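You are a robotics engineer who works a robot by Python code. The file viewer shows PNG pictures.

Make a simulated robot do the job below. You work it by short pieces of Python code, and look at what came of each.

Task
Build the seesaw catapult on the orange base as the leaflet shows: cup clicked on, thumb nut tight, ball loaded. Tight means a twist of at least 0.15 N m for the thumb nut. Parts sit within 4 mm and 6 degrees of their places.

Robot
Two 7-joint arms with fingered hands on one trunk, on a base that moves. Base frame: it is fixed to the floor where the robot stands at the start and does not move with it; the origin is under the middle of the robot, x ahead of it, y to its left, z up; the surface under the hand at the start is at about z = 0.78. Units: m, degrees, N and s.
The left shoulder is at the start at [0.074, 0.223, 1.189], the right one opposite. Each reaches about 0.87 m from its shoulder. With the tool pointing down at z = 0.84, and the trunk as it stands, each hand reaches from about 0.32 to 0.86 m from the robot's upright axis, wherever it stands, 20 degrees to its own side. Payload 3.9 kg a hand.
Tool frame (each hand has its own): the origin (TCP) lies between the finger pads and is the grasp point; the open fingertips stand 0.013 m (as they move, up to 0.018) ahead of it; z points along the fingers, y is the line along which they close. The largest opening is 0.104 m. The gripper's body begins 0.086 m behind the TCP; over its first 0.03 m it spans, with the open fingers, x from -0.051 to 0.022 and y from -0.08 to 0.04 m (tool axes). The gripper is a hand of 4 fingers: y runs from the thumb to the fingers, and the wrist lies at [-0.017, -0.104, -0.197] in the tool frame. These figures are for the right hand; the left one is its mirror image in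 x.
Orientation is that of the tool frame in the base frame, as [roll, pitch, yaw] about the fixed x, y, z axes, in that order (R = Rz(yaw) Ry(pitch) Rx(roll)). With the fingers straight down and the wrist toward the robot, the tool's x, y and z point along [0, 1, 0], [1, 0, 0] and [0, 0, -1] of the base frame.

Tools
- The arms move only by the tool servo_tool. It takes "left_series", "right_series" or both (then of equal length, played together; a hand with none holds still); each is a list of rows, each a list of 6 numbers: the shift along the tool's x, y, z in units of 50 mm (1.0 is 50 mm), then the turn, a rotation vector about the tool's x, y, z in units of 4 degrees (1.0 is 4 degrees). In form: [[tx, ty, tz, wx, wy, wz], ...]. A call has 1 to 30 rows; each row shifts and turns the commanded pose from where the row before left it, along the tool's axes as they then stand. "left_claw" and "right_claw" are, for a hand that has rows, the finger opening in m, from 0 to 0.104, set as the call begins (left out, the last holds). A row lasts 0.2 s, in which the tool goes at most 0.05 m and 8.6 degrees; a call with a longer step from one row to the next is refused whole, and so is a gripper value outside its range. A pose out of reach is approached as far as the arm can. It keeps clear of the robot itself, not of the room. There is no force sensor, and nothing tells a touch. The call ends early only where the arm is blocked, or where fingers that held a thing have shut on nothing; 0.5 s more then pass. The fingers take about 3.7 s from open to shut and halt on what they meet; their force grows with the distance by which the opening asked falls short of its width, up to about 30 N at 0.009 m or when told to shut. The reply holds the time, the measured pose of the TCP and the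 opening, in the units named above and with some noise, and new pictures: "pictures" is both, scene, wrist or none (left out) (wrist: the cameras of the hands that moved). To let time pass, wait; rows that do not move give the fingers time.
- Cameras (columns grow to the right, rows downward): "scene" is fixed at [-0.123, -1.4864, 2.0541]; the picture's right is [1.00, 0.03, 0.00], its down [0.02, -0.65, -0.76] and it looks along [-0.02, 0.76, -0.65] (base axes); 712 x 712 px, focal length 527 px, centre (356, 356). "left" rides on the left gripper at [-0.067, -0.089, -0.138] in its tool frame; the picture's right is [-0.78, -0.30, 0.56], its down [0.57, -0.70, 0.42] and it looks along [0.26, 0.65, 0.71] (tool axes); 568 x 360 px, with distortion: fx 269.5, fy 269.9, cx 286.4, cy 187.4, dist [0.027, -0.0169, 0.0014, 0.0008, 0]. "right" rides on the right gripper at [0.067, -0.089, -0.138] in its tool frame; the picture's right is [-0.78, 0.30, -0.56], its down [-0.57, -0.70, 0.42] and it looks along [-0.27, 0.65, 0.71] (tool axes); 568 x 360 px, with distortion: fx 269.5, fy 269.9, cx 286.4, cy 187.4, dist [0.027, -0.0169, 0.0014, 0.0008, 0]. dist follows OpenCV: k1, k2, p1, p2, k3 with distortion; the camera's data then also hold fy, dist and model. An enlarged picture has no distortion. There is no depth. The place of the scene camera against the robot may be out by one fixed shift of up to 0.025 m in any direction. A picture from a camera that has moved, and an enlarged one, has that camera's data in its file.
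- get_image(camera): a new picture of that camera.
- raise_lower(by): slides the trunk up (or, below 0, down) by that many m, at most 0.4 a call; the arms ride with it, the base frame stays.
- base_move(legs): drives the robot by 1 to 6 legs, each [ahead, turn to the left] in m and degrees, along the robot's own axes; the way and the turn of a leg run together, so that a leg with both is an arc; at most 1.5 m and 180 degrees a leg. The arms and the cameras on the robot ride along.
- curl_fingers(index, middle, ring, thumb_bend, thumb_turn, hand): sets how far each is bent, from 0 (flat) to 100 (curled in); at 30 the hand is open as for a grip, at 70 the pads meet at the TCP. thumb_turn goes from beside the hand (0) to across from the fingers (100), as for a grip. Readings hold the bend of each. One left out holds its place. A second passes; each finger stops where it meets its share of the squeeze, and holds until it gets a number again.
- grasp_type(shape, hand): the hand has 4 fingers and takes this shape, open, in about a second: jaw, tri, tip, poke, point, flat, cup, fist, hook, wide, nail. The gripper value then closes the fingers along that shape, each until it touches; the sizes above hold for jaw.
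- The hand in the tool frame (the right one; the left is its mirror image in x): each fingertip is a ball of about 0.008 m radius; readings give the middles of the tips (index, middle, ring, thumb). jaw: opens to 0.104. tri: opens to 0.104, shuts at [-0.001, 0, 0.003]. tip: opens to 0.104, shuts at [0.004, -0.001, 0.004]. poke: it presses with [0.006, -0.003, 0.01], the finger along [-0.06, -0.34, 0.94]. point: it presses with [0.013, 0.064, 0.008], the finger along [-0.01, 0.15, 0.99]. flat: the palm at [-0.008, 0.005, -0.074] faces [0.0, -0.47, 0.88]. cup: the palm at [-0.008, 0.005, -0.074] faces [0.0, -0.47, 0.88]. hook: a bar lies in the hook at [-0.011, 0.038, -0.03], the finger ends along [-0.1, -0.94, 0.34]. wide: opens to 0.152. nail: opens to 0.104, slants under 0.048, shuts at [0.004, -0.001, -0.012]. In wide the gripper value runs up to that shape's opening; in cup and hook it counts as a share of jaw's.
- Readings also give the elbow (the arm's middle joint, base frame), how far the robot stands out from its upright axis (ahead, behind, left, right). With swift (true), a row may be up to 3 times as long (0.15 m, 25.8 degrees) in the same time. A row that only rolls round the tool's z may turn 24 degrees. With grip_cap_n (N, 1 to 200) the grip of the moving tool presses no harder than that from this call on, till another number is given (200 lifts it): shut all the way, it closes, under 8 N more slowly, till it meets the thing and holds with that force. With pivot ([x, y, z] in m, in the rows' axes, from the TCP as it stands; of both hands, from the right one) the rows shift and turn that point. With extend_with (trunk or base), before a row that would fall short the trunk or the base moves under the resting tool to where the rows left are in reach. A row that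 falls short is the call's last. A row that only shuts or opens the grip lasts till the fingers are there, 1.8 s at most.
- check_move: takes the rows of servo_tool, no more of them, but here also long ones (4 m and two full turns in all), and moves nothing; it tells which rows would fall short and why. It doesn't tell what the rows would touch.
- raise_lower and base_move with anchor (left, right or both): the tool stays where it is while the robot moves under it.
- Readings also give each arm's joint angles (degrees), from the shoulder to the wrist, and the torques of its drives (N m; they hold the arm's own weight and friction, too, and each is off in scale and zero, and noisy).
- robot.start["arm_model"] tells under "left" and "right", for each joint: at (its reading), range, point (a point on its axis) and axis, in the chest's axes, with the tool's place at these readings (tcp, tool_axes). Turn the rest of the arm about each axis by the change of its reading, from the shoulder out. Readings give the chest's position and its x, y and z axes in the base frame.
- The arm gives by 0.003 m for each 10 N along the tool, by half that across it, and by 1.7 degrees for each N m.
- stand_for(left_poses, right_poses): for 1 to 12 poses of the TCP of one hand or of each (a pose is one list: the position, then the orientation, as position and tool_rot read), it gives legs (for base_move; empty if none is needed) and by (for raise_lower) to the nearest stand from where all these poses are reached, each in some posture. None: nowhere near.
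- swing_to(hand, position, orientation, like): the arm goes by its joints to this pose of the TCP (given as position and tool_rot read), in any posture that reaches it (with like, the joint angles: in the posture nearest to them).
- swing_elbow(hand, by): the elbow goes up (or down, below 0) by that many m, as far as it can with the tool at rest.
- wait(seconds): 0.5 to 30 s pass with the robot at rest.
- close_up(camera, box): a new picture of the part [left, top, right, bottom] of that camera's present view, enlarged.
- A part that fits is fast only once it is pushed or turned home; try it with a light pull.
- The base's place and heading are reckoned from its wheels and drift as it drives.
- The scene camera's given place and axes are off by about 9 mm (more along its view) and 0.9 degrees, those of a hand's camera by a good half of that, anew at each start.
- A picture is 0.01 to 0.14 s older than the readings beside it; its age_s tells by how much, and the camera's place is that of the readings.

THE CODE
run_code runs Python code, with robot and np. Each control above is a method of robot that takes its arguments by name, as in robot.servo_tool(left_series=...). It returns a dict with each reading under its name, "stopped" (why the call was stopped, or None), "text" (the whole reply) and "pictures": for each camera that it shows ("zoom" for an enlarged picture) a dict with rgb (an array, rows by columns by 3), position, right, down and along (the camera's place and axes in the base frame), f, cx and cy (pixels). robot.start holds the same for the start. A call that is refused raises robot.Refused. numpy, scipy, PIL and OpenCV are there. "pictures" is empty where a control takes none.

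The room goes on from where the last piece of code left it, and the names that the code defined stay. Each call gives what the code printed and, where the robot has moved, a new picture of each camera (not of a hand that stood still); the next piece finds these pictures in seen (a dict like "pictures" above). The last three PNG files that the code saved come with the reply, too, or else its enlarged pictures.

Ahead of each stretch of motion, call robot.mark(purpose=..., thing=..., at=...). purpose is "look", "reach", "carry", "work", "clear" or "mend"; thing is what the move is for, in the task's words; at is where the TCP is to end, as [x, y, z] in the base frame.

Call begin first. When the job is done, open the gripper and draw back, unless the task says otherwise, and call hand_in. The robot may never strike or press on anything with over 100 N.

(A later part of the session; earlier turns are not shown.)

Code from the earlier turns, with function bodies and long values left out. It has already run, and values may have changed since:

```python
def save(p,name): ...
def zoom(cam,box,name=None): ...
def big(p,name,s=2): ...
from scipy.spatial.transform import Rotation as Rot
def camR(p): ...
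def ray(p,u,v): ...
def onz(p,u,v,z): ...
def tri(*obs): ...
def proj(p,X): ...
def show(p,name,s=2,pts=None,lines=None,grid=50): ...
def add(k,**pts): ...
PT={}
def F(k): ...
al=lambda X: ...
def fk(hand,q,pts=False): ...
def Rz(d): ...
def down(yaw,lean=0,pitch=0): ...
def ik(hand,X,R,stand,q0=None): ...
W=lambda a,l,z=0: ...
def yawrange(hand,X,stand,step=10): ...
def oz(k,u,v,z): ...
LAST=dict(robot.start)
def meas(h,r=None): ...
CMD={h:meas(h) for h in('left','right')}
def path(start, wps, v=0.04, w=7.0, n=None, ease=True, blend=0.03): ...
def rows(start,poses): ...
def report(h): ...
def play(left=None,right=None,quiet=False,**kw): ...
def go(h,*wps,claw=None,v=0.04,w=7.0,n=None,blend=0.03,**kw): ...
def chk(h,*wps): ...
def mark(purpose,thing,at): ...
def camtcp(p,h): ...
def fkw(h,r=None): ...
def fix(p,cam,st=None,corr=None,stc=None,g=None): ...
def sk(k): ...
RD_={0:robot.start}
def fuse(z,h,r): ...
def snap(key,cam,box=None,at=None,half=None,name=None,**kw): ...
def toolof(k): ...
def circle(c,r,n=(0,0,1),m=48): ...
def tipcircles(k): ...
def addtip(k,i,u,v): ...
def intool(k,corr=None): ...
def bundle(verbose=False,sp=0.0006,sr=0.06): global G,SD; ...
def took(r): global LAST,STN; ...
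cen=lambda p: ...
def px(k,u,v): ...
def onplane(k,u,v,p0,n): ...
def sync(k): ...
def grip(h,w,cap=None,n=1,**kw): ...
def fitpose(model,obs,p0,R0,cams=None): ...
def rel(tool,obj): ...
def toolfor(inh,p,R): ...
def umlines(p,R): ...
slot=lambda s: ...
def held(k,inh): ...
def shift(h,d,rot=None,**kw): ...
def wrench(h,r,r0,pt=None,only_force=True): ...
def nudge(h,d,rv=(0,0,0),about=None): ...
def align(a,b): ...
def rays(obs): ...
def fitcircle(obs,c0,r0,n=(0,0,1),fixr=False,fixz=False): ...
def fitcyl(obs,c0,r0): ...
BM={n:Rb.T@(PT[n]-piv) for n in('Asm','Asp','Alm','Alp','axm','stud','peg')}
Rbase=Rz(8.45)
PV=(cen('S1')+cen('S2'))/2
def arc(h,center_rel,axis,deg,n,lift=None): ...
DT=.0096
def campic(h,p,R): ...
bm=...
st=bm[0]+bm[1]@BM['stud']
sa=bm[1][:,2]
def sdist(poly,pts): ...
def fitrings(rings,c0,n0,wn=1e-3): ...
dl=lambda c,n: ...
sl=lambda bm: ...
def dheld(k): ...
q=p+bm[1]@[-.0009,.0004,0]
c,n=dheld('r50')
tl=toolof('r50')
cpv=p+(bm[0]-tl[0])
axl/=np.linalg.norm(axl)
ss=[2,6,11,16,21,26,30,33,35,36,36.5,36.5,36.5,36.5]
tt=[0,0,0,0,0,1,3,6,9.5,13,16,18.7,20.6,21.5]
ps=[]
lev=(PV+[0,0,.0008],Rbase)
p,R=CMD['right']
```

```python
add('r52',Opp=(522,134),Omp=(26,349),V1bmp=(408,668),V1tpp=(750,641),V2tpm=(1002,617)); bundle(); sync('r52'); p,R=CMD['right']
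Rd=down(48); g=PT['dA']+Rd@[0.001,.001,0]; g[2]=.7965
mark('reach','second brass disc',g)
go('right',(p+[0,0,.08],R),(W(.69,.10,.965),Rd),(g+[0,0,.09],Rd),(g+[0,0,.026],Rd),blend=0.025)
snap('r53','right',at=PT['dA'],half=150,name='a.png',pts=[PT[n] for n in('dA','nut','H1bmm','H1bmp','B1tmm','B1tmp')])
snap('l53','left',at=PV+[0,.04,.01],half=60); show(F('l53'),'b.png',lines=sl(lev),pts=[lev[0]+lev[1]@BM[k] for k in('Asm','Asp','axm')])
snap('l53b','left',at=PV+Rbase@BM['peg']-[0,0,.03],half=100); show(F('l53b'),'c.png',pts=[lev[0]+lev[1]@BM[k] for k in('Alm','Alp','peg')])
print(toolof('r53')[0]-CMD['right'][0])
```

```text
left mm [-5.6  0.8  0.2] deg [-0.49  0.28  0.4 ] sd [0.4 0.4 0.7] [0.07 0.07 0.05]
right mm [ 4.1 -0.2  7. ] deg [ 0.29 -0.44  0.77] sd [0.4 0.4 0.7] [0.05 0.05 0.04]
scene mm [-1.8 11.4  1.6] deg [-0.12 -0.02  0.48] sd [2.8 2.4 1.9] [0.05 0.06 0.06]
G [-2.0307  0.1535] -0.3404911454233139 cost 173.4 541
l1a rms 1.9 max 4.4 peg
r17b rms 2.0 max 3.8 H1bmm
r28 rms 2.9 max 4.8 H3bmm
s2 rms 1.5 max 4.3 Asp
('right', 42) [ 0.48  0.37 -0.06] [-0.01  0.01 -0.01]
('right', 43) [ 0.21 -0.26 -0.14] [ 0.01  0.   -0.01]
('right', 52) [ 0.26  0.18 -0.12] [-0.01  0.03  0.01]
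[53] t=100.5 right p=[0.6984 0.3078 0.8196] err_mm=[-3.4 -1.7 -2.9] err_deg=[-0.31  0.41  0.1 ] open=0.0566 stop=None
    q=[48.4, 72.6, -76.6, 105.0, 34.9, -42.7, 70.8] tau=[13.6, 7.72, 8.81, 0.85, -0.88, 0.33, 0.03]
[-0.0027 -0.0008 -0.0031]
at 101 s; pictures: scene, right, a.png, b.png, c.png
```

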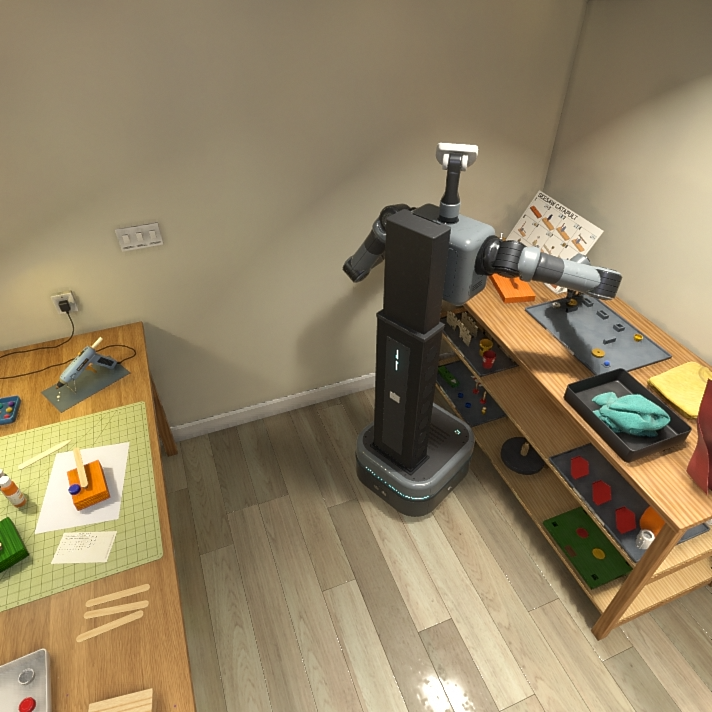

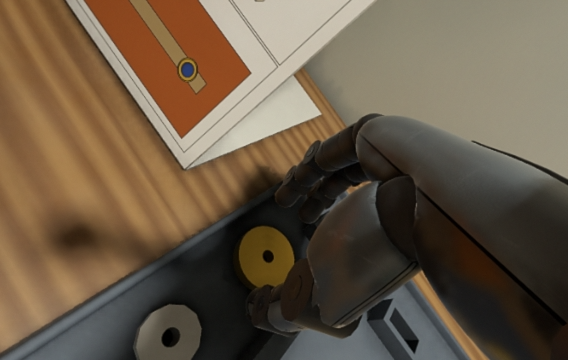

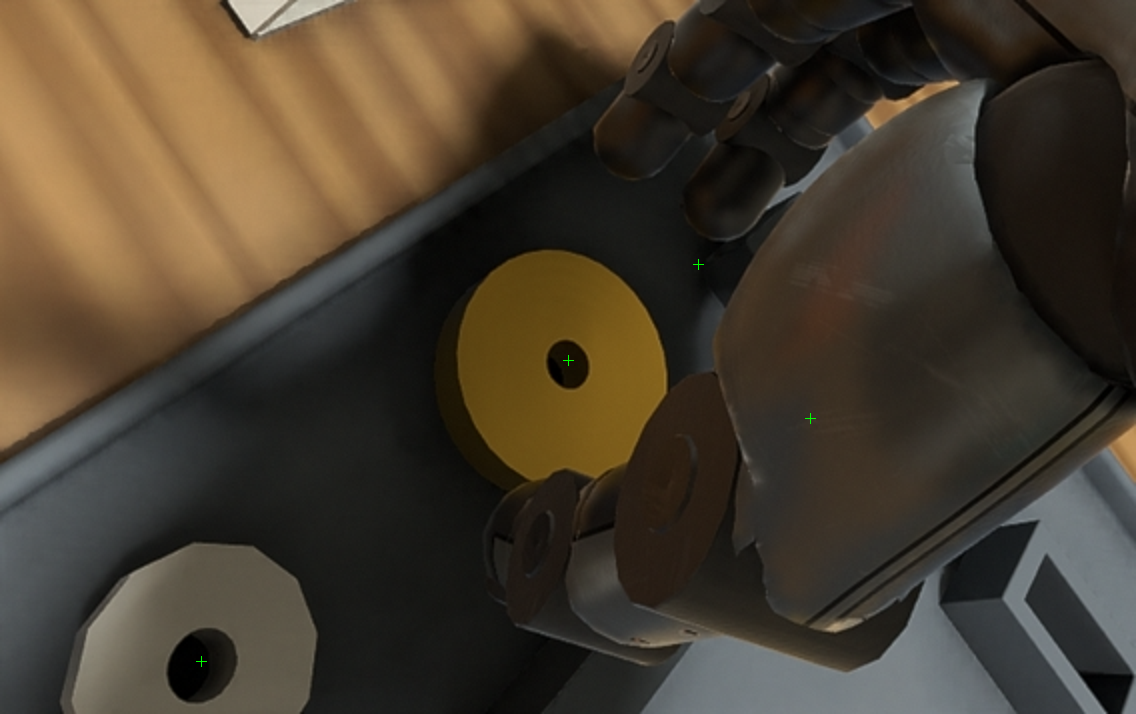

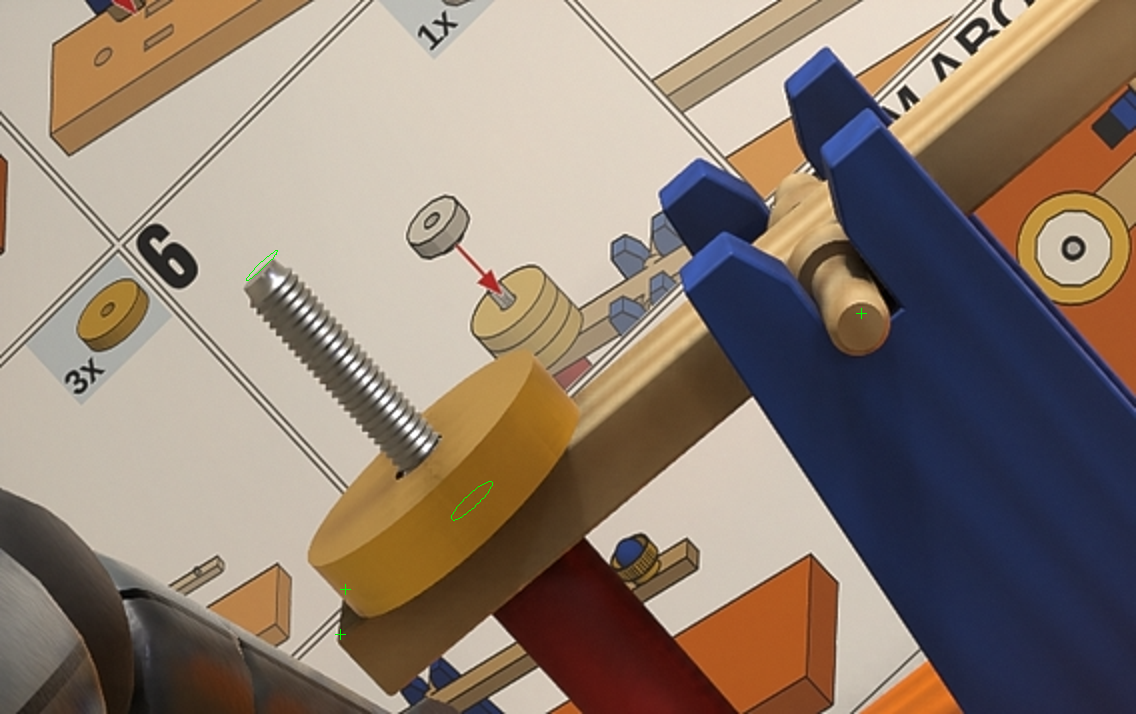

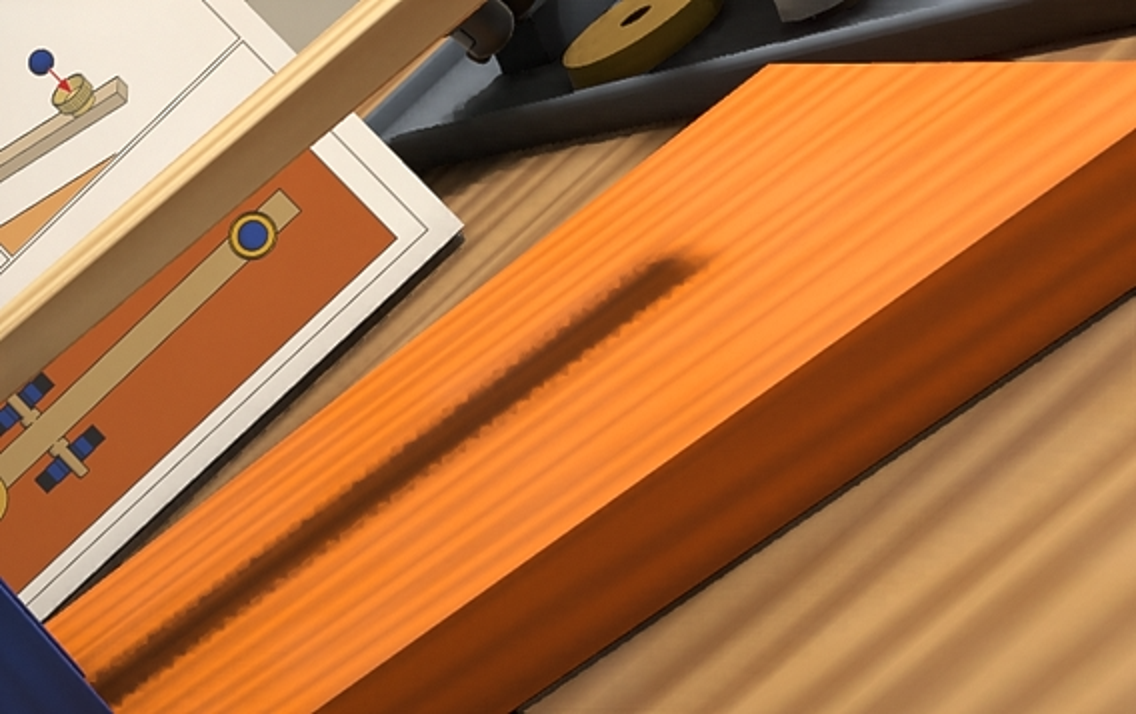

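```python
add('r53',dA=(567,364),nut=(202,665)); add('l53',V2tpm=(826,46),V2tpp=(659,196),V1tpp=(680,273),V1tpm=(867,107)); add('l53b',Opm=(770,64),dA=(635,17)); bundle()
sync('r53'); g=PT['dA']+Rd@[0.001,.001,0]; g[2]=.795
go('right',(g+[0,0,.014],Rd),(g,Rd),v=0.008,blend=0.003); f=wrench('right',LAST,RD_[53]); print(f)
assert LAST['right_position'][2]<.7995
grip('right',0.0,cap=10)
mark('carry','second brass disc',lev[0]+lev[1]@BM['stud'])
go('right',(g+[0,0,.04],Rd),v=0.009); print(LAST['right_fingertips'])
snap('r56','right',at=CMD['right'][0],half=80); show(F('r56'),'a.png',lines=dl(*dheld('r56')))
```

```text
left mm [-5.4  0.7  0.4] deg [-0.5   0.25  0.41] sd [0.4 0.4 0.6] [0.06 0.06 0.05]
right mm [ 3.9 -0.2  7. ] deg [ 0.3  -0.42  0.77] sd [0.4 0.4 0.6] [0.05 0.05 0.04]
scene mm [-2.5 11.6  1.5] deg [-0.11 -0.01  0.48] sd [2.8 2.4 1.9] [0.05 0.06 0.06]
G [-2.3446  0.2703] -0.3518708344159729 cost 180.4 557
l1a rms 1.9 max 4.4 peg
r17b rms 2.0 max 3.8 H1bmm
r28 rms 2.9 max 4.8 H3bmm
s2 rms 1.5 max 4.2 Asp
('right', 43) [ 0.19 -0.2  -0.07] [ 0.01  0.   -0.01]
('right', 52) [ 0.19  0.1  -0.04] [-0.01  0.04  0.01]
('right', 53) [ 0.19 -0.48 -0.22] [0.01 0.01 0.  ]
[54] t=102.0 right p=[0.7023 0.3102 0.7967] err_mm=[0.6 0.7 1.7] err_deg=[ 0.07 -0.07  0.1 ] open=0.0566 stop=None
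    q=[47.4, 70.6, -78.4, 101.6, 31.0, -39.9, 73.3] tau=[13.95, 6.94, 8.54, 0.39, -0.87, 0.49, -0.03]
[-1.3  -2.17  2.44]
[55] t=103.9 right p=[0.7021 0.3101 0.7968] err_mm=[0.4 0.6 1.8] err_deg=[0.14 0.01 0.1 ] open=0.0346 stop=None
    q=[47.4, 70.6, -78.4, 101.7, 30.9, -39.9, 73.4] tau=[14.47, 7.25, 8.16, 0.39, -0.68, 0.4, -0.06]
    tips [[0.0091, 0.0243, 0.0041], [-0.0107, 0.0214, 0.004], [-0.0297, -0.0076, -0.06], [0.0005, -0.0308, 0.0031]]
[56] t=105.5 right p=[0.7028 0.3092 0.839 ] err_mm=[ 1.1 -0.3  4. ] err_deg=[0.14 0.01 0.1 ] open=0.0349 stop=None
    q=[50.2, 74.5, -76.9, 106.6, 36.3, -42.8, 70.6] tau=[15.28, 7.7, 9.25, 0.43, -0.83, 0.4, -0.03]
[[0.0086, 0.0221, 0.0048], [-0.0107, 0.0214, 0.004], [-0.0299, -0.0036, -0.0644], [-0.0013, -0.0307, 0.0026]]
at 106 s; pictures: scene, right, a.png
```

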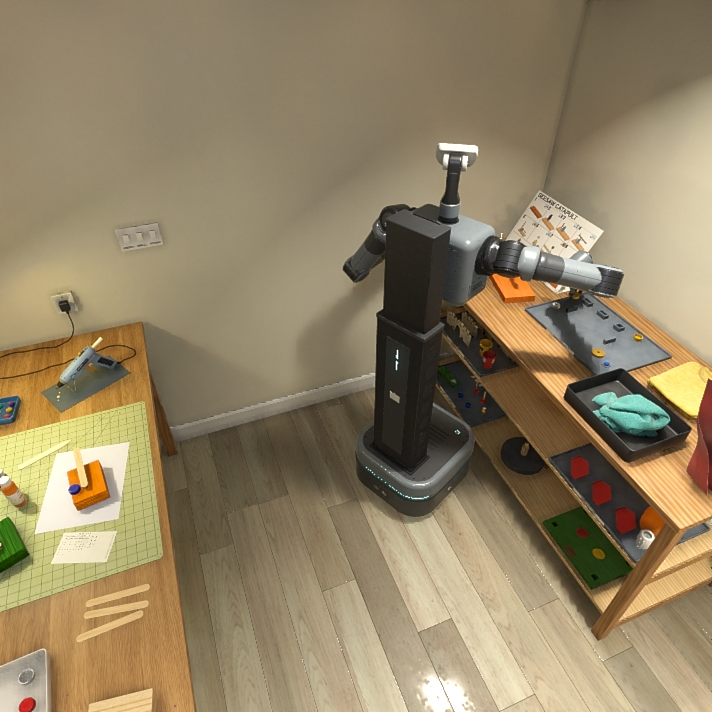

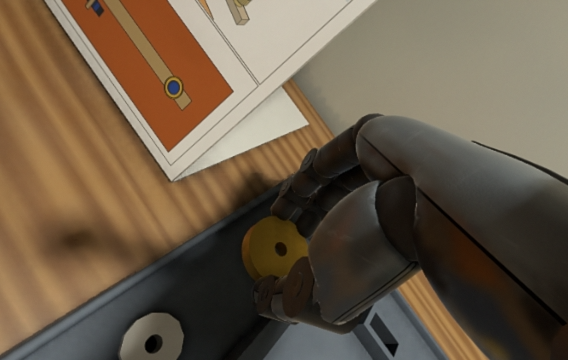

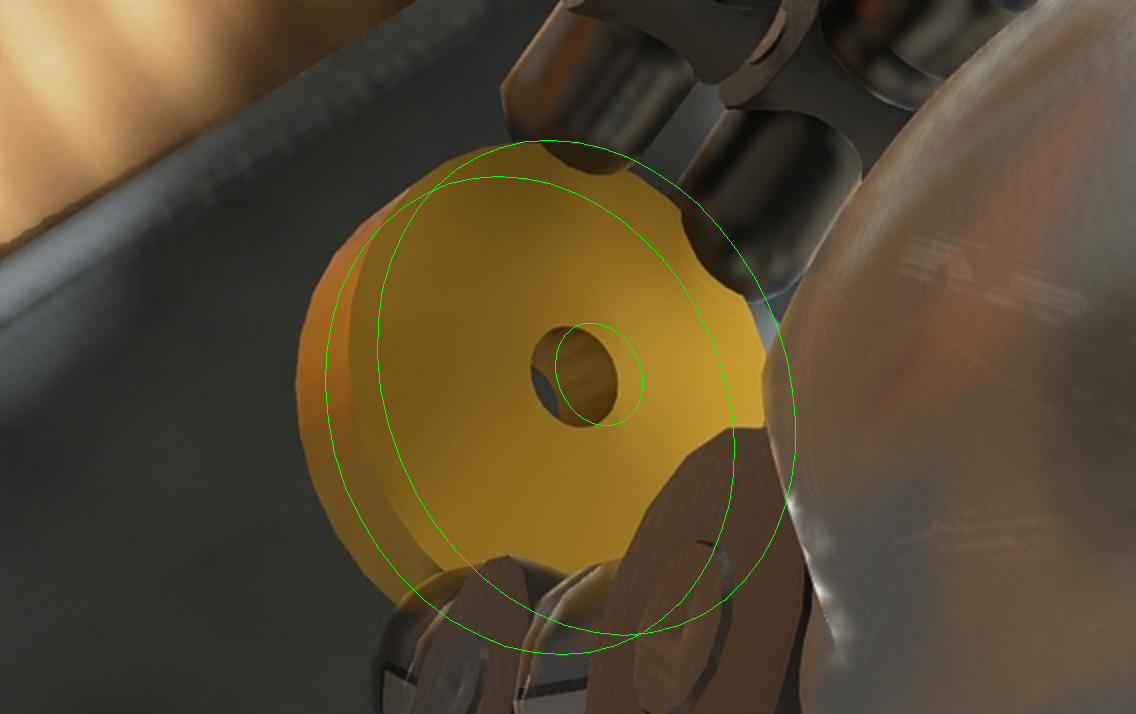

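```python
bm=fitpose(BM,{'l53':dict(stud=(262,273),axm=(860,325),Asm=(339,639)),'r52':dict(Asp=(597,180),Asm=(519,222))},*lev)
c1,n1=fitrings([(.022,0,{'l53':[(307,553),(340,497),(470,374),(525,349),(330,567),(420,513),(500,426)],'r52':[(545,300),(560,233),(630,185),(700,214),(560,370),(620,433)]}),(.022,-DT,{'l53':[(360,616),(420,591),(500,528),(578,425)],'r52':[(517,322),(540,398),(580,438)]})],bm[0]+bm[1]@BM['sb']+[0,0,DT],[0,0,1])
st=bm[0]+bm[1]@BM['stud']; print(st,Rbase.T@(st-c1)*1000)
st=onplane('l53',262,273,c1,Rbase[:,0]); print(st)
p,R=toolof('r56')
c,n=fitrings([(.022,0,{'r56':[(347,345),(362,262),(410,190),(480,149),(650,180),(765,352),(365,455),(443,568)]}),(.0046,0,{'r56':[(530,368),(567,326),(618,382),(582,428)]}),(.022,-DT,{'r56':[(295,383),(312,294),(310,468),(385,596)]})],*dheld('r56'),wn=.2)
dc,dn=R.T@(c-p),R.T@n; print(dc,dn)
Rt=down(45); Rt=align(Rt@dn,[0,0,1])@Rt; T=st+[0,0,DT+.006]-Rt@dc
CMD['right']=(toolof('r56')[0]-[0,0,.001],toolof('r56')[1])
go('right',(W(.75,.02,.93),Rt),(W(.68,.2,.995),Rt),(T+[0,0,.035],Rt),(T,Rt),v=0.035,blend=0.02)
snap('r57','right',at=CMD['right'][0]-[0,0,.05],half=150); show(F('r57'),'a.png',lines=dl(*dheld('r57'))[:1]+[circle(c1,.022)],pts=[PT[k] for k in('Opp','Omp','V1bmp','V1tpp')])
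snap('l57','left',at=st-[0,0,.012],half=48); show(F('l57'),'b.png',lines=dl(*dheld('r57'))+[circle(st,.003),circle(c1,.022)])
c,n=dheld('r57'); print(Rbase.T@(c-n*DT-st)*1000)
```

```text
fit [0.4573 0.5563 0.8931] rpy [0.45 0.79 8.29] res [ 0.2 -1.1  0.3 -0.5 -1.5  3.4  1.8  0.8  0.5  0.4]
rings [0.4475 0.6179 0.9093] n [-0.0164 -0.0074  0.9998] res [ 0.1  -0.01  0.1   0.17  0.02  0.59  0.06 -0.18 -0.    0.44 -0.76  0.24 -0.22 -0.15 -0.46 -0.13  0.08  0.01  0.12 -0.28]
[0.4492 0.6173 0.9421] [ 1.5831 -0.7975 32.8112]
[0.4476 0.6169 0.9422]
rings [0.7015 0.3081 0.8343] n [0.003 0.    1.   ] res [ 0.04  0.01 -0.2  -0.2   0.22  0.01  0.15 -0.29 -0.01 -0.09 -0.07 -0.09  0.16  0.11 -0.07  0.11]
[ 0.0005 -0.0024  0.0034] [-0.0009  0.0051 -1.    ]
[57] t=109.4 right p=[0.4512 0.6175 0.9604] err_mm=[ 1.5 -0.7 -0.8] err_deg=[-0.17 -0.04 -0.1 ] open=0.0346 stop=None
    q=[83.5, 15.8, -78.9, 70.2, 48.5, -74.0, 81.5] tau=[19.4, 4.41, 7.84, -0.2, -1.38, 0.37, 0.05]
[ 1.3907 -0.3398  5.7978]
at 109 s; pictures: scene, right, a.png, b.png
```

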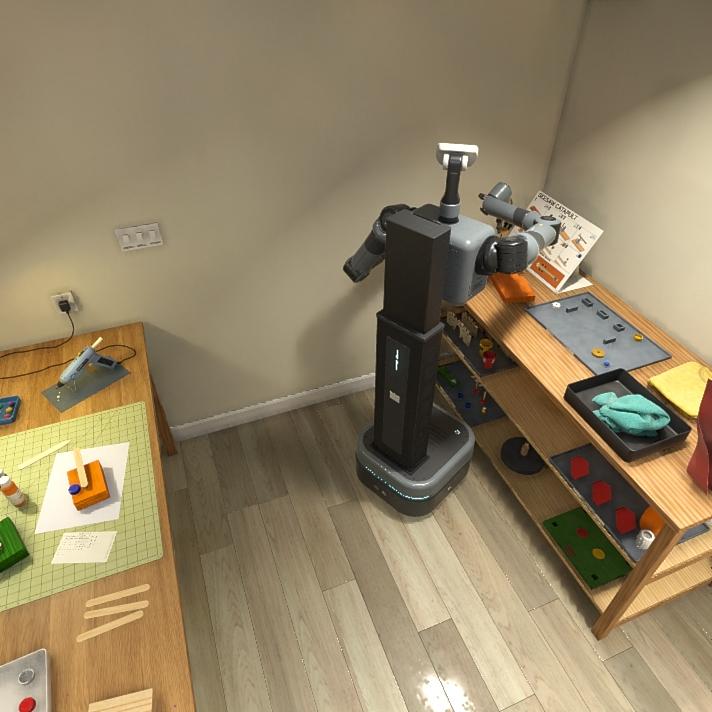

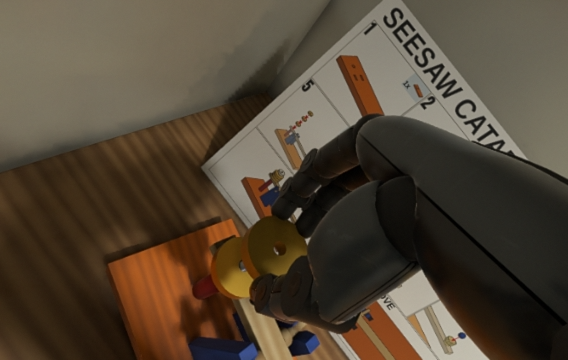

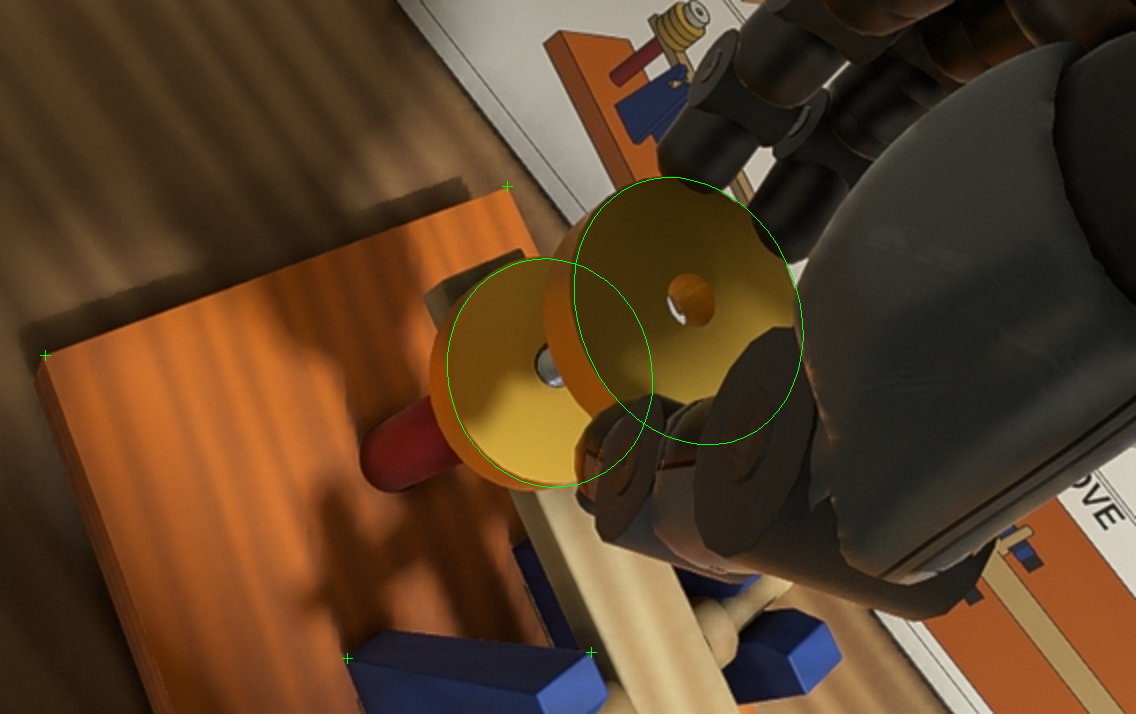

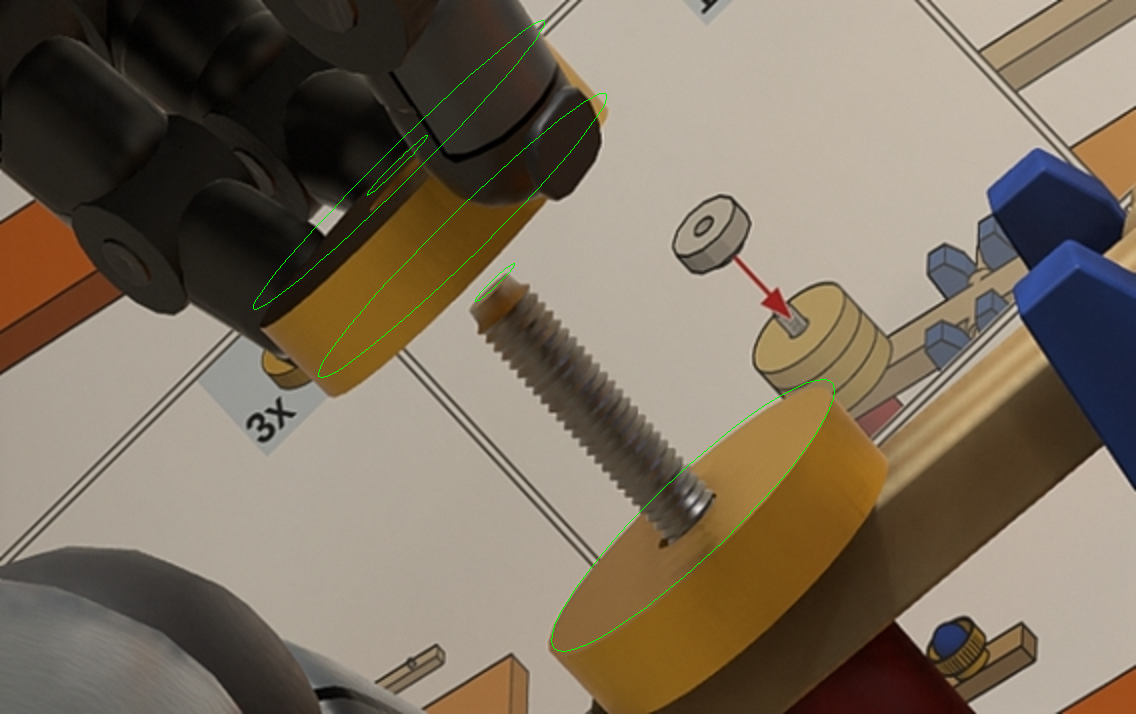

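```python
add('r57',Opp=(506,186),Omp=(44,354),V1bmp=(346,658),V1tpp=(591,651),V2tpm=(842,657)); add('l57',V2tpp=(986,193),V1tpp=(1013,291)); bundle()
c1,n1=fitrings([(.022,0,{'l57':[(547,643),(595,566),(700,461),(770,404),(822,380),(580,649),(700,566),(790,470)],'r57':[(446,360),(470,294),(540,257),(465,436),(520,481)]}),(.022,-DT,{'l57':[(660,708),(740,655),(830,566),(888,468)],'r57':[(429,380),(450,450)]}),(.0046,0,{'r57':[(535,366),(553,388)]})],c1,[0,0,1],wn=.3)
c,n=fitrings([(.022,0,{'l57':[(263,329),(300,299),(370,238),(420,184)],'r57':[(572,290),(592,220),(660,177),(735,199),(790,265),(585,350),(612,398)]}),(.0046,0,{'r57':[(667,296),(687,273),(715,303),(695,328)],'l57':[(370,210)]}),(.022,-DT,{'l57':[(330,397),(400,349),(480,273),(540,208),(608,113)],'r57':[(543,315),(555,370),(588,413)]})],*dheld('r57'))
cs,a=fitcyl({'l57':[(480,336),(529,287),(662,538),(714,494),(566,431),(621,390)],'r57':[(539,366),(556,387)]},st,.004)
st=onplane('l57',490,292,c1,Rbase[:,0])
print(Rbase.T@(c-n*DT-st)*1000,Rbase.T@(c-c1)*1000,Rbase.T@(cs-st)*1000)
snap('r57b','right',at=CMD['right'][0]-[0,0,.025],half=50); show(F('r57b'),'a.png',lines=[circle(st,.003),circle(st-[0,0,.002],.004),circle(np.r_[st[:2],c1[2]],.004)])
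```

```text
left mm [-5.4  0.7  0.4] deg [-0.51  0.25  0.41] sd [0.4 0.4 0.6] [0.06 0.06 0.05]
right mm [ 3.8 -0.3  7. ] deg [ 0.29 -0.41  0.77] sd [0.4 0.4 0.6] [0.05 0.05 0.04]
scene mm [-2.5 11.6  1.5] deg [-0.12 -0.01  0.49] sd [2.7 2.4 1.8] [0.05 0.06 0.06]
G [-2.3901  0.3664] -0.35612633854969206 cost 183.1 571
l1a rms 1.9 max 4.5 peg
r17b rms 2.0 max 3.8 H1bmm
r28 rms 2.9 max 4.8 H3bmm
s2 rms 1.5 max 4.2 Asp
('right', 52) [ 0.15  0.05 -0.01] [-0.01  0.03  0.01]
('right', 53) [ 0.19 -0.47 -0.22] [0.01 0.01 0.  ]
('right', 57) [0.12 0.21 0.05] [-0.    0.03 -0.  ]
rings [0.4474 0.6177 0.9094] n [-0.0075 -0.0003  1.    ] res [ 0.24 -0.15 -0.35  0.1   0.58 -0.47 -0.22 -0.23  0.1   0.12  0.24  0.29  0.12  0.24  0.46  0.4   0.15 -0.11  0.19 -0.29 -0.55]
rings [0.4494 0.6172 0.9566] n [-0.0163  0.0128  0.9998] res [ 0.16 -0.3  -0.13 -0.45 -0.28 -0.49 -0.1   0.11  0.49 -0.26  0.25  0.2   0.16 -0.17 -0.18  0.    0.24  0.28  0.2   0.12  0.11  0.28  0.52 -0.08]
cyl [0.4494 0.6182] lean [6.1944 2.6564] r 3.5312674447560126 res [ 0.26  0.35  0.45  0.25  0.31  0.3  -1.02 -0.9 ]
[ 1.9873 -0.391   4.7965] [ 1.8503 -0.8453 47.2165] [ 2.043   0.7614 -0.0414]
at 109 s; pictures: a.png
```

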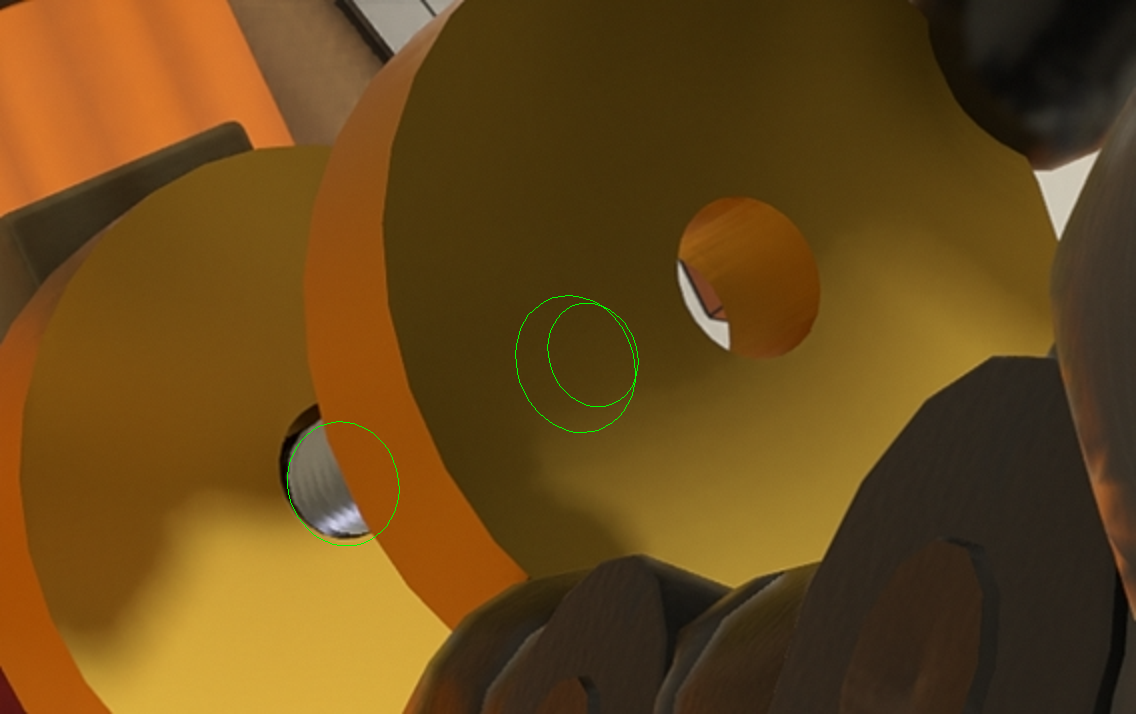

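```python
p,R=toolof('r57'); dc,dn=R.T@(c-p),R.T@n; st=st+Rbase@[.0006,0,0]
mark('work','second brass disc onto the stud',CMD['right'][0]-[0,0,.037])
p,R=CMD['right']; q=p+Rbase@[-.0012,.0004,0]
play(right=[(q-[0,0,.001],R),(q-[0,0,.004],R),(q-[0,0,.007],R),(q-[0,0,.010],R)]); print(wrench('right',LAST,RD_[57]))
snap('r58b','right',at=CMD['right'][0]-[0,0,.02],half=50); show(F('r58b'),'a.png',lines=[circle(st,.003),dl(*dheld('r58b'))[1]])
snap('l58','left',at=st-[0,0,.012],half=48,name='b.png')
```

```text
[58] t=110.4 right p=[0.4492 0.6192 0.9506] err_mm=[ 0.8  0.7 -0.6] err_deg=[-0.17 -0.04 -0.1 ] open=0.0347 stop=None
    q=[82.7, 15.2, -79.3, 69.8, 47.8, -73.4, 81.9] tau=[19.36, 3.33, 7.93, -0.55, -1.39, 0.4, 0.02]
[ 0.03 -0.19  0.15]
at 110 s; pictures: scene, right, a.png, b.png
```

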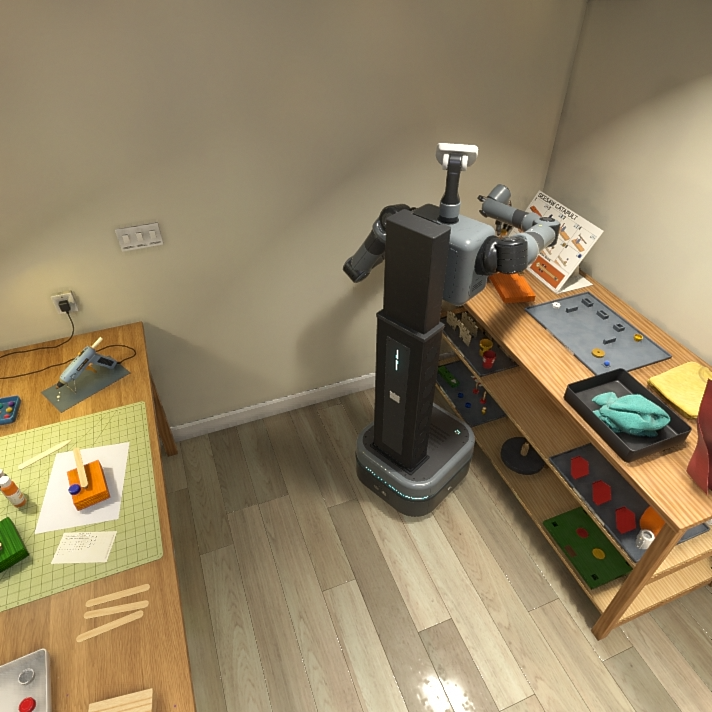

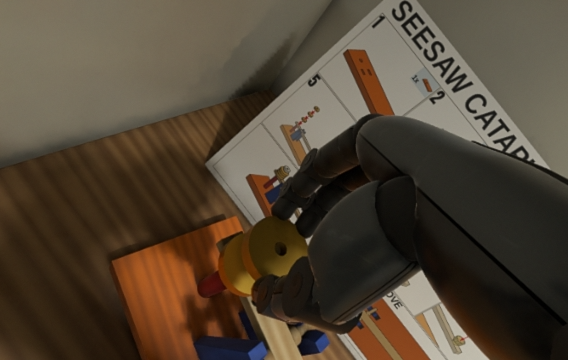

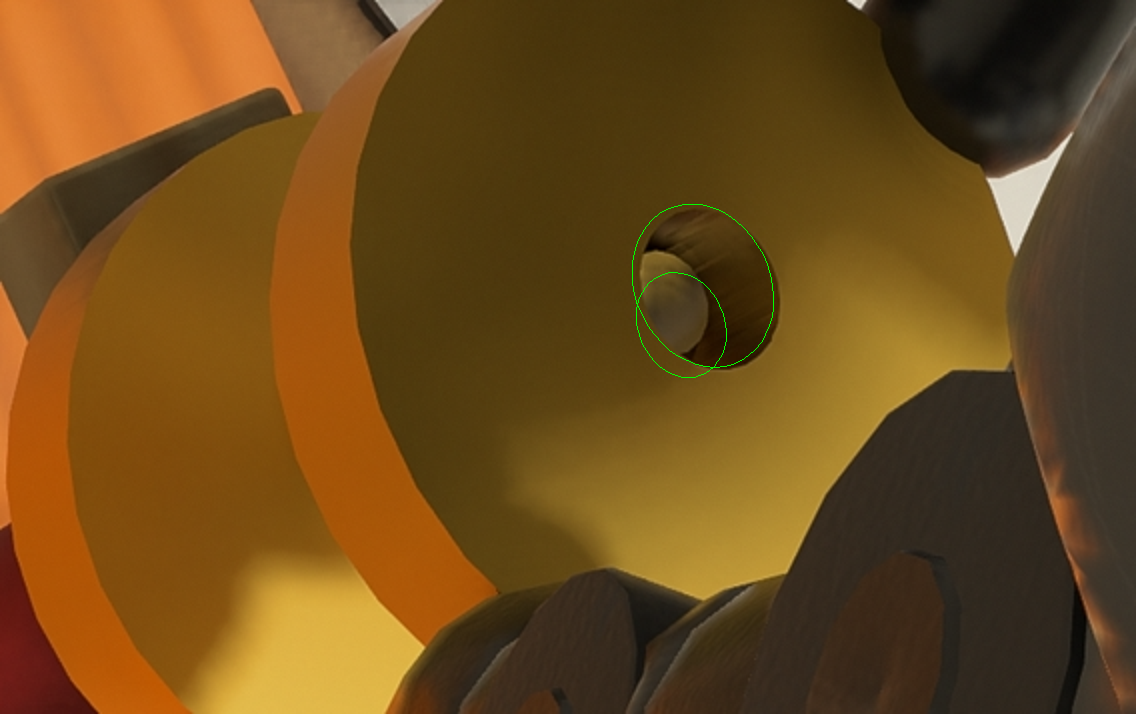

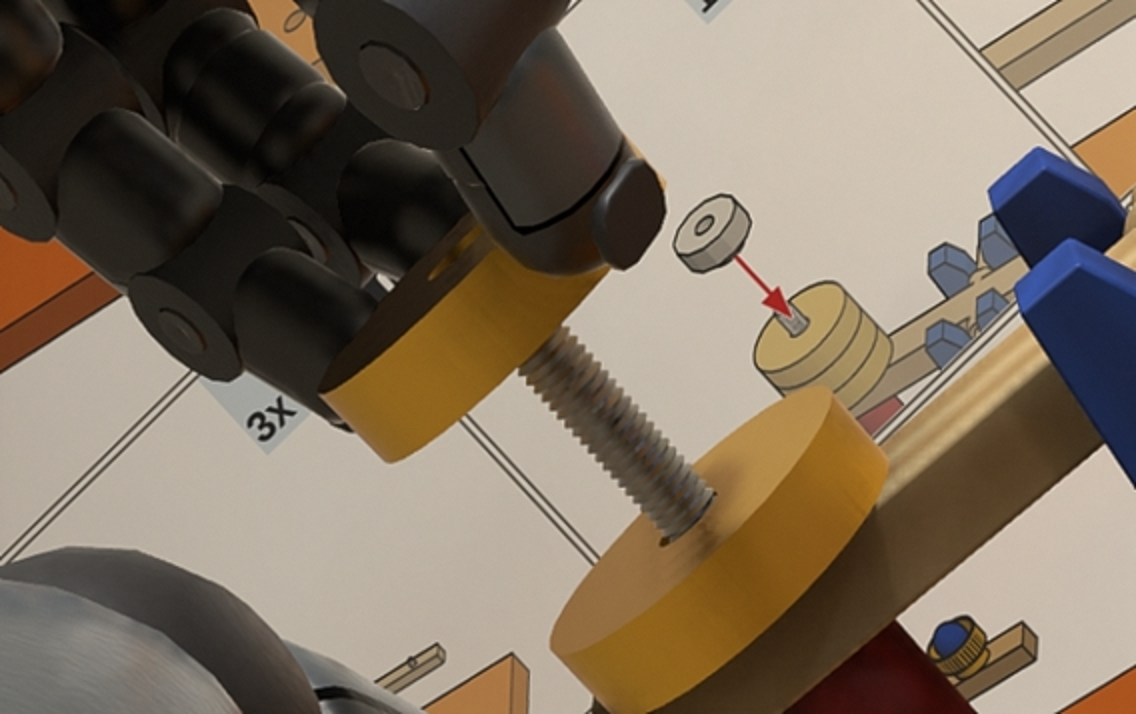

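```python
shift('right',[-.2,0,-26],n=6); f=wrench('right',LAST,RD_[57]); print(f)
snap('l59','left',at=st-[0,0,.012],half=48,name='c.png')
p,R=CMD['right']; mark('clear','second brass disc',p+[0,0,.06])
grip('right',0.056)
Rd=down(26); g=PT['dC']+Rd@[0.001,.000,0]; g[2]=.7965
mark('reach','third brass disc',g)
wp=[(p+[0,0,.075],R),(W(.68,.06,.965),down(35)),(g+[0,0,.08],Rd),(g+[0,0,.026],Rd)]
go('right',*wp,blend=0.025)
snap('r61','right',at=PT['dC'],half=200,name='a.png',pts=[PT[n] for n in('dC','ball','cup','B2tmm','B2tmp','B2bmp','H3tmp')])
snap('l61','left',at=st-[0,0,.012],half=48,name='b.png')
print(toolof('r61')[0]-CMD['right'][0])
```

```text
[59] t=112.1 right p=[0.4478 0.6177 0.9255] err_mm=[-0.4 -0.8  0.3] err_deg=[-0.1   0.03 -0.1 ] open=0.0347 stop=None
    q=[80.6, 13.9, -80.7, 68.2, 45.8, -71.5, 83.0] tau=[20.2, 3.16, 7.99, -0.39, -1.29, 0.31, -0.07]
[ 0.74  1.45 -0.99]
[60] t=113.7 right p=[0.4474 0.6181 0.9256] err_mm=[-0.8 -0.4  0.4] err_deg=[-0.17 -0.04 -0.1 ] open=0.0562 stop=None
    q=[80.7, 13.8, -80.7, 68.2, 45.8, -71.5, 83.0] tau=[19.04, 3.5, 7.38, -0.22, -1.13, 0.23, 0.0]
    tips [[0.0106, 0.0361, 0.0044], [-0.0107, 0.0351, 0.0044], [-0.0303, -0.0075, -0.054], [-0.0006, -0.0376, 0.0028]]
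[61] t=118.6 right p=[ 0.7091 -0.0088  0.8227] err_mm=[-0.4 -0.6  0.2] err_deg=[-0.18 -0.09 -0.3 ] open=0.0562 stop=None
    q=[44.5, 117.6, -106.0, 120.6, -14.5, -20.0, 128.7] tau=[4.73, 9.5, 4.86, -1.26, 0.04, -0.25, -0.02]
[-0.001  -0.001  -0.0003]
at 119 s; pictures: scene, right, c.png, a.png, b.png
```

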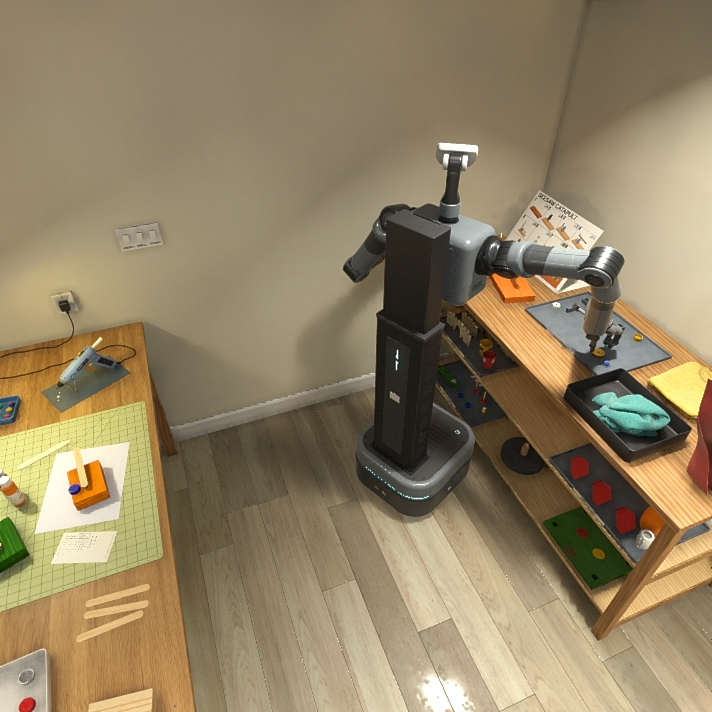

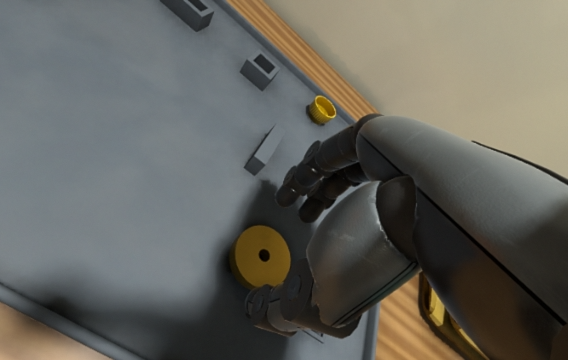

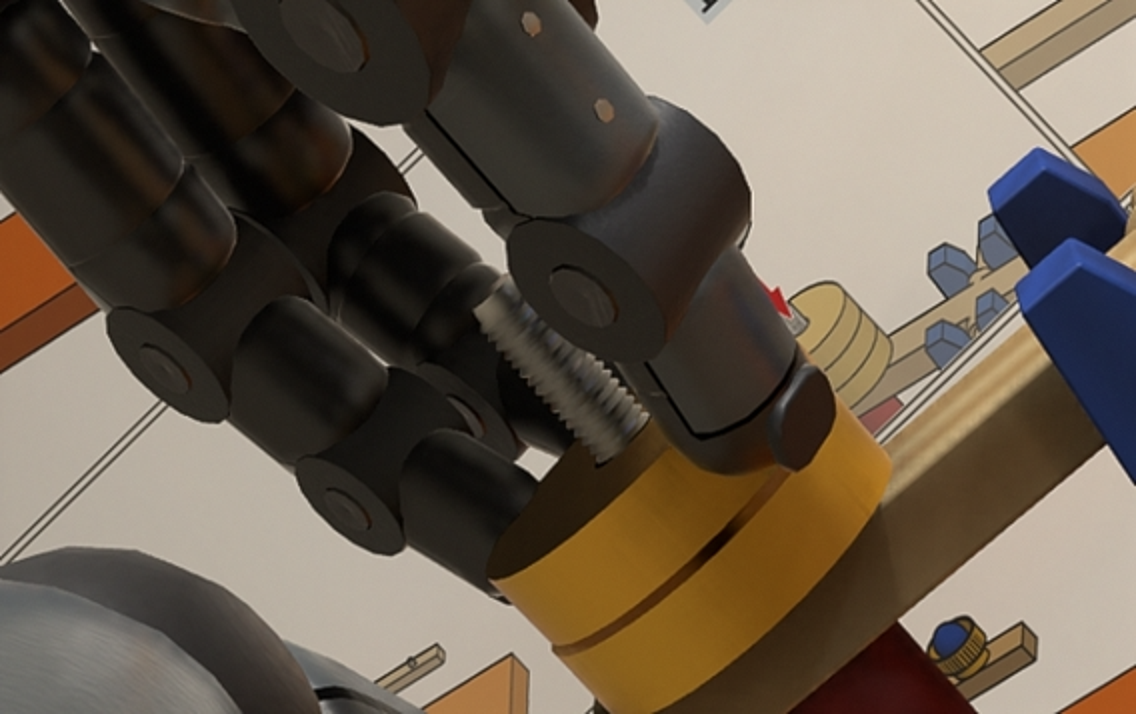

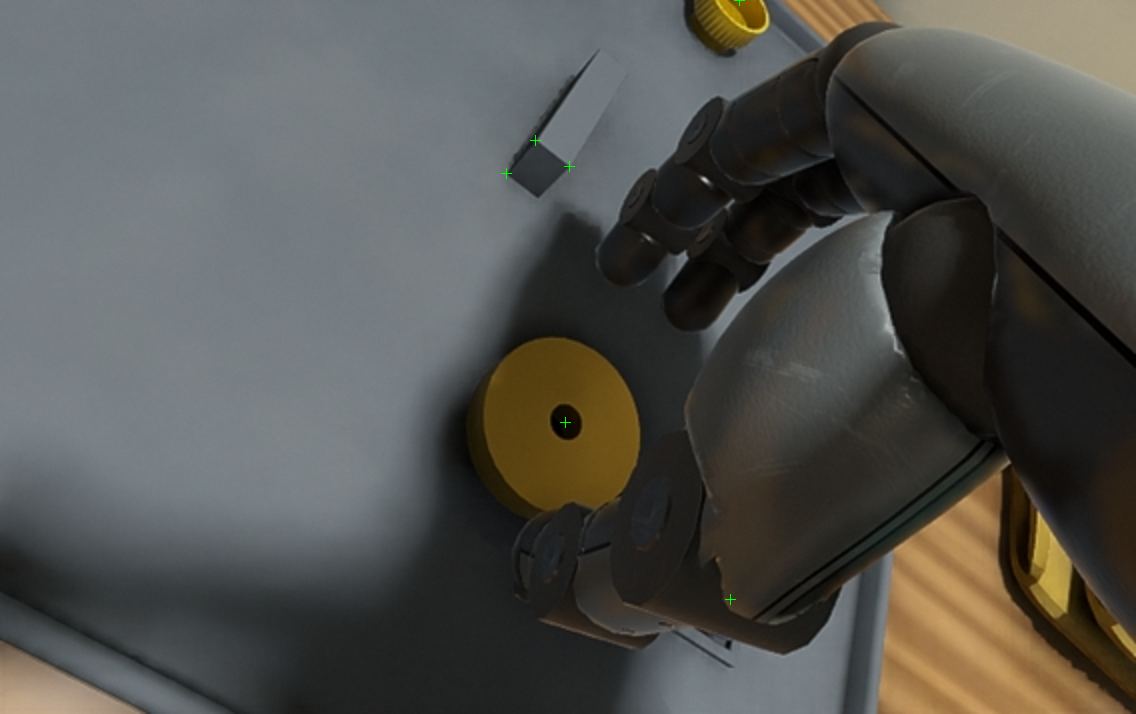

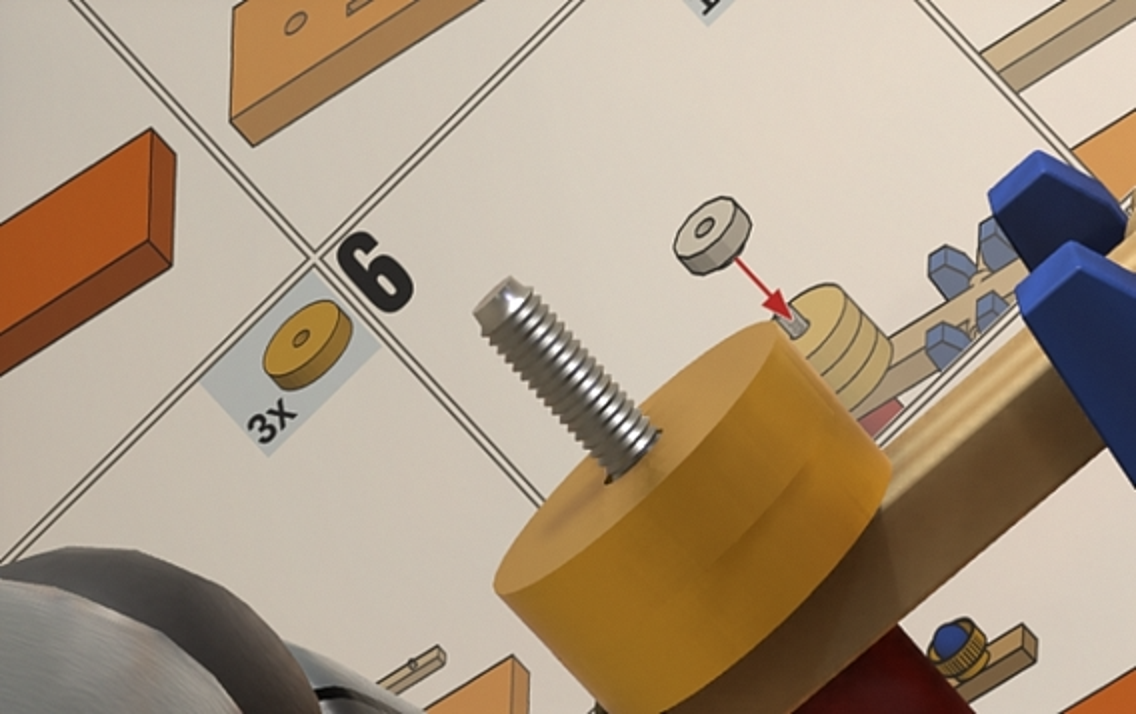

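```python
add('r61',dC=(566,422),B2tmp=(536,140),B2tmm=(569,166),B2bmp=(507,174))
snap('r61b','right',at=PT['cup'],half=47,name='c.png',pts=[PT['cup']]); bundle()
sync('r61'); g=PT['dC']+Rd@[0.001,.0005,0]; g[2]=.795
go('right',(g+[0,0,.014],Rd),(g,Rd),v=0.008,blend=0.003); f=wrench('right',LAST,RD_[61]); print(f)
assert LAST['right_position'][2]<.7995
grip('right',0.0,cap=10)
mark('carry','third brass disc',st)
go('right',(g+[0,0,.04],Rd),v=0.009); print(LAST['right_fingertips'])
snap('r64','right',at=CMD['right'][0],half=80); show(F('r64'),'a.png')
snap('s64','scene',at=CMD['right'][0],half=15,name='b.png')
```

```text
left mm [-5.4  0.7  0.4] deg [-0.51  0.25  0.41] sd [0.4 0.4 0.6] [0.06 0.06 0.05]
right mm [ 3.8 -0.2  7. ] deg [ 0.29 -0.41  0.77] sd [0.4 0.4 0.6] [0.05 0.05 0.04]
scene mm [-2.4 11.6  1.5] deg [-0.12 -0.01  0.48] sd [2.7 2.4 1.8] [0.05 0.06 0.06]
G [-2.3574  0.3506] -0.35470461649672647 cost 183.7 579
l1a rms 1.9 max 4.5 peg
r17b rms 2.0 max 3.8 H1bmm
r28 rms 2.9 max 4.8 H3bmm
s2 rms 1.5 max 4.2 Asp
('right', 53) [ 0.2  -0.48 -0.21] [0.01 0.01 0.  ]
('right', 57) [0.12 0.22 0.05] [-0.    0.03 -0.  ]
('right', 61) [-0.05  0.06 -0.09] [-0. -0.  0.]
[62] t=119.8 right p=[ 0.7091 -0.0078  0.7955] err_mm=[-0.9  0.1  0.5] err_deg=[-0.14 -0.18  0.2 ] open=0.0562 stop=None
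    q=[44.1, 112.9, -107.5, 116.1, -21.0, -20.6, 135.5] tau=[4.64, 8.65, 3.69, -0.98, 0.0, -0.21, -0.02]
[-0.31 -0.29  2.42]
[63] t=121.7 right p=[ 0.7089 -0.0076  0.7957] err_mm=[-1.1  0.3  0.7] err_deg=[-0.09 -0.04  0.2 ] open=0.035 stop=None
    q=[44.1, 113.0, -107.5, 116.2, -20.8, -20.5, 135.3] tau=[4.71, 9.03, 3.59, -1.09, 0.15, -0.05, -0.11]
    tips [[0.0087, 0.0226, 0.0041], [-0.011, 0.0259, 0.0042], [-0.0304, -0.0073, -0.0582], [0.0006, -0.029, 0.0031]]
[64] t=123.4 right p=[ 0.7093 -0.0076  0.8359] err_mm=[-0.7  0.3  0.9] err_deg=[-0.09 -0.04  0.2 ] open=0.0339 stop=None
    q=[43.6, 119.7, -103.5, 122.4, -10.7, -19.1, 124.7] tau=[4.92, 9.91, 5.25, -1.29, 0.07, -0.36, -0.04]
[[0.0087, 0.0226, 0.0041], [-0.011, 0.0259, 0.0042], [-0.0293, -0.0055, -0.0646], [0.0006, -0.029, 0.0031]]
at 123 s; pictures: scene, right, c.png, a.png, b.png
```

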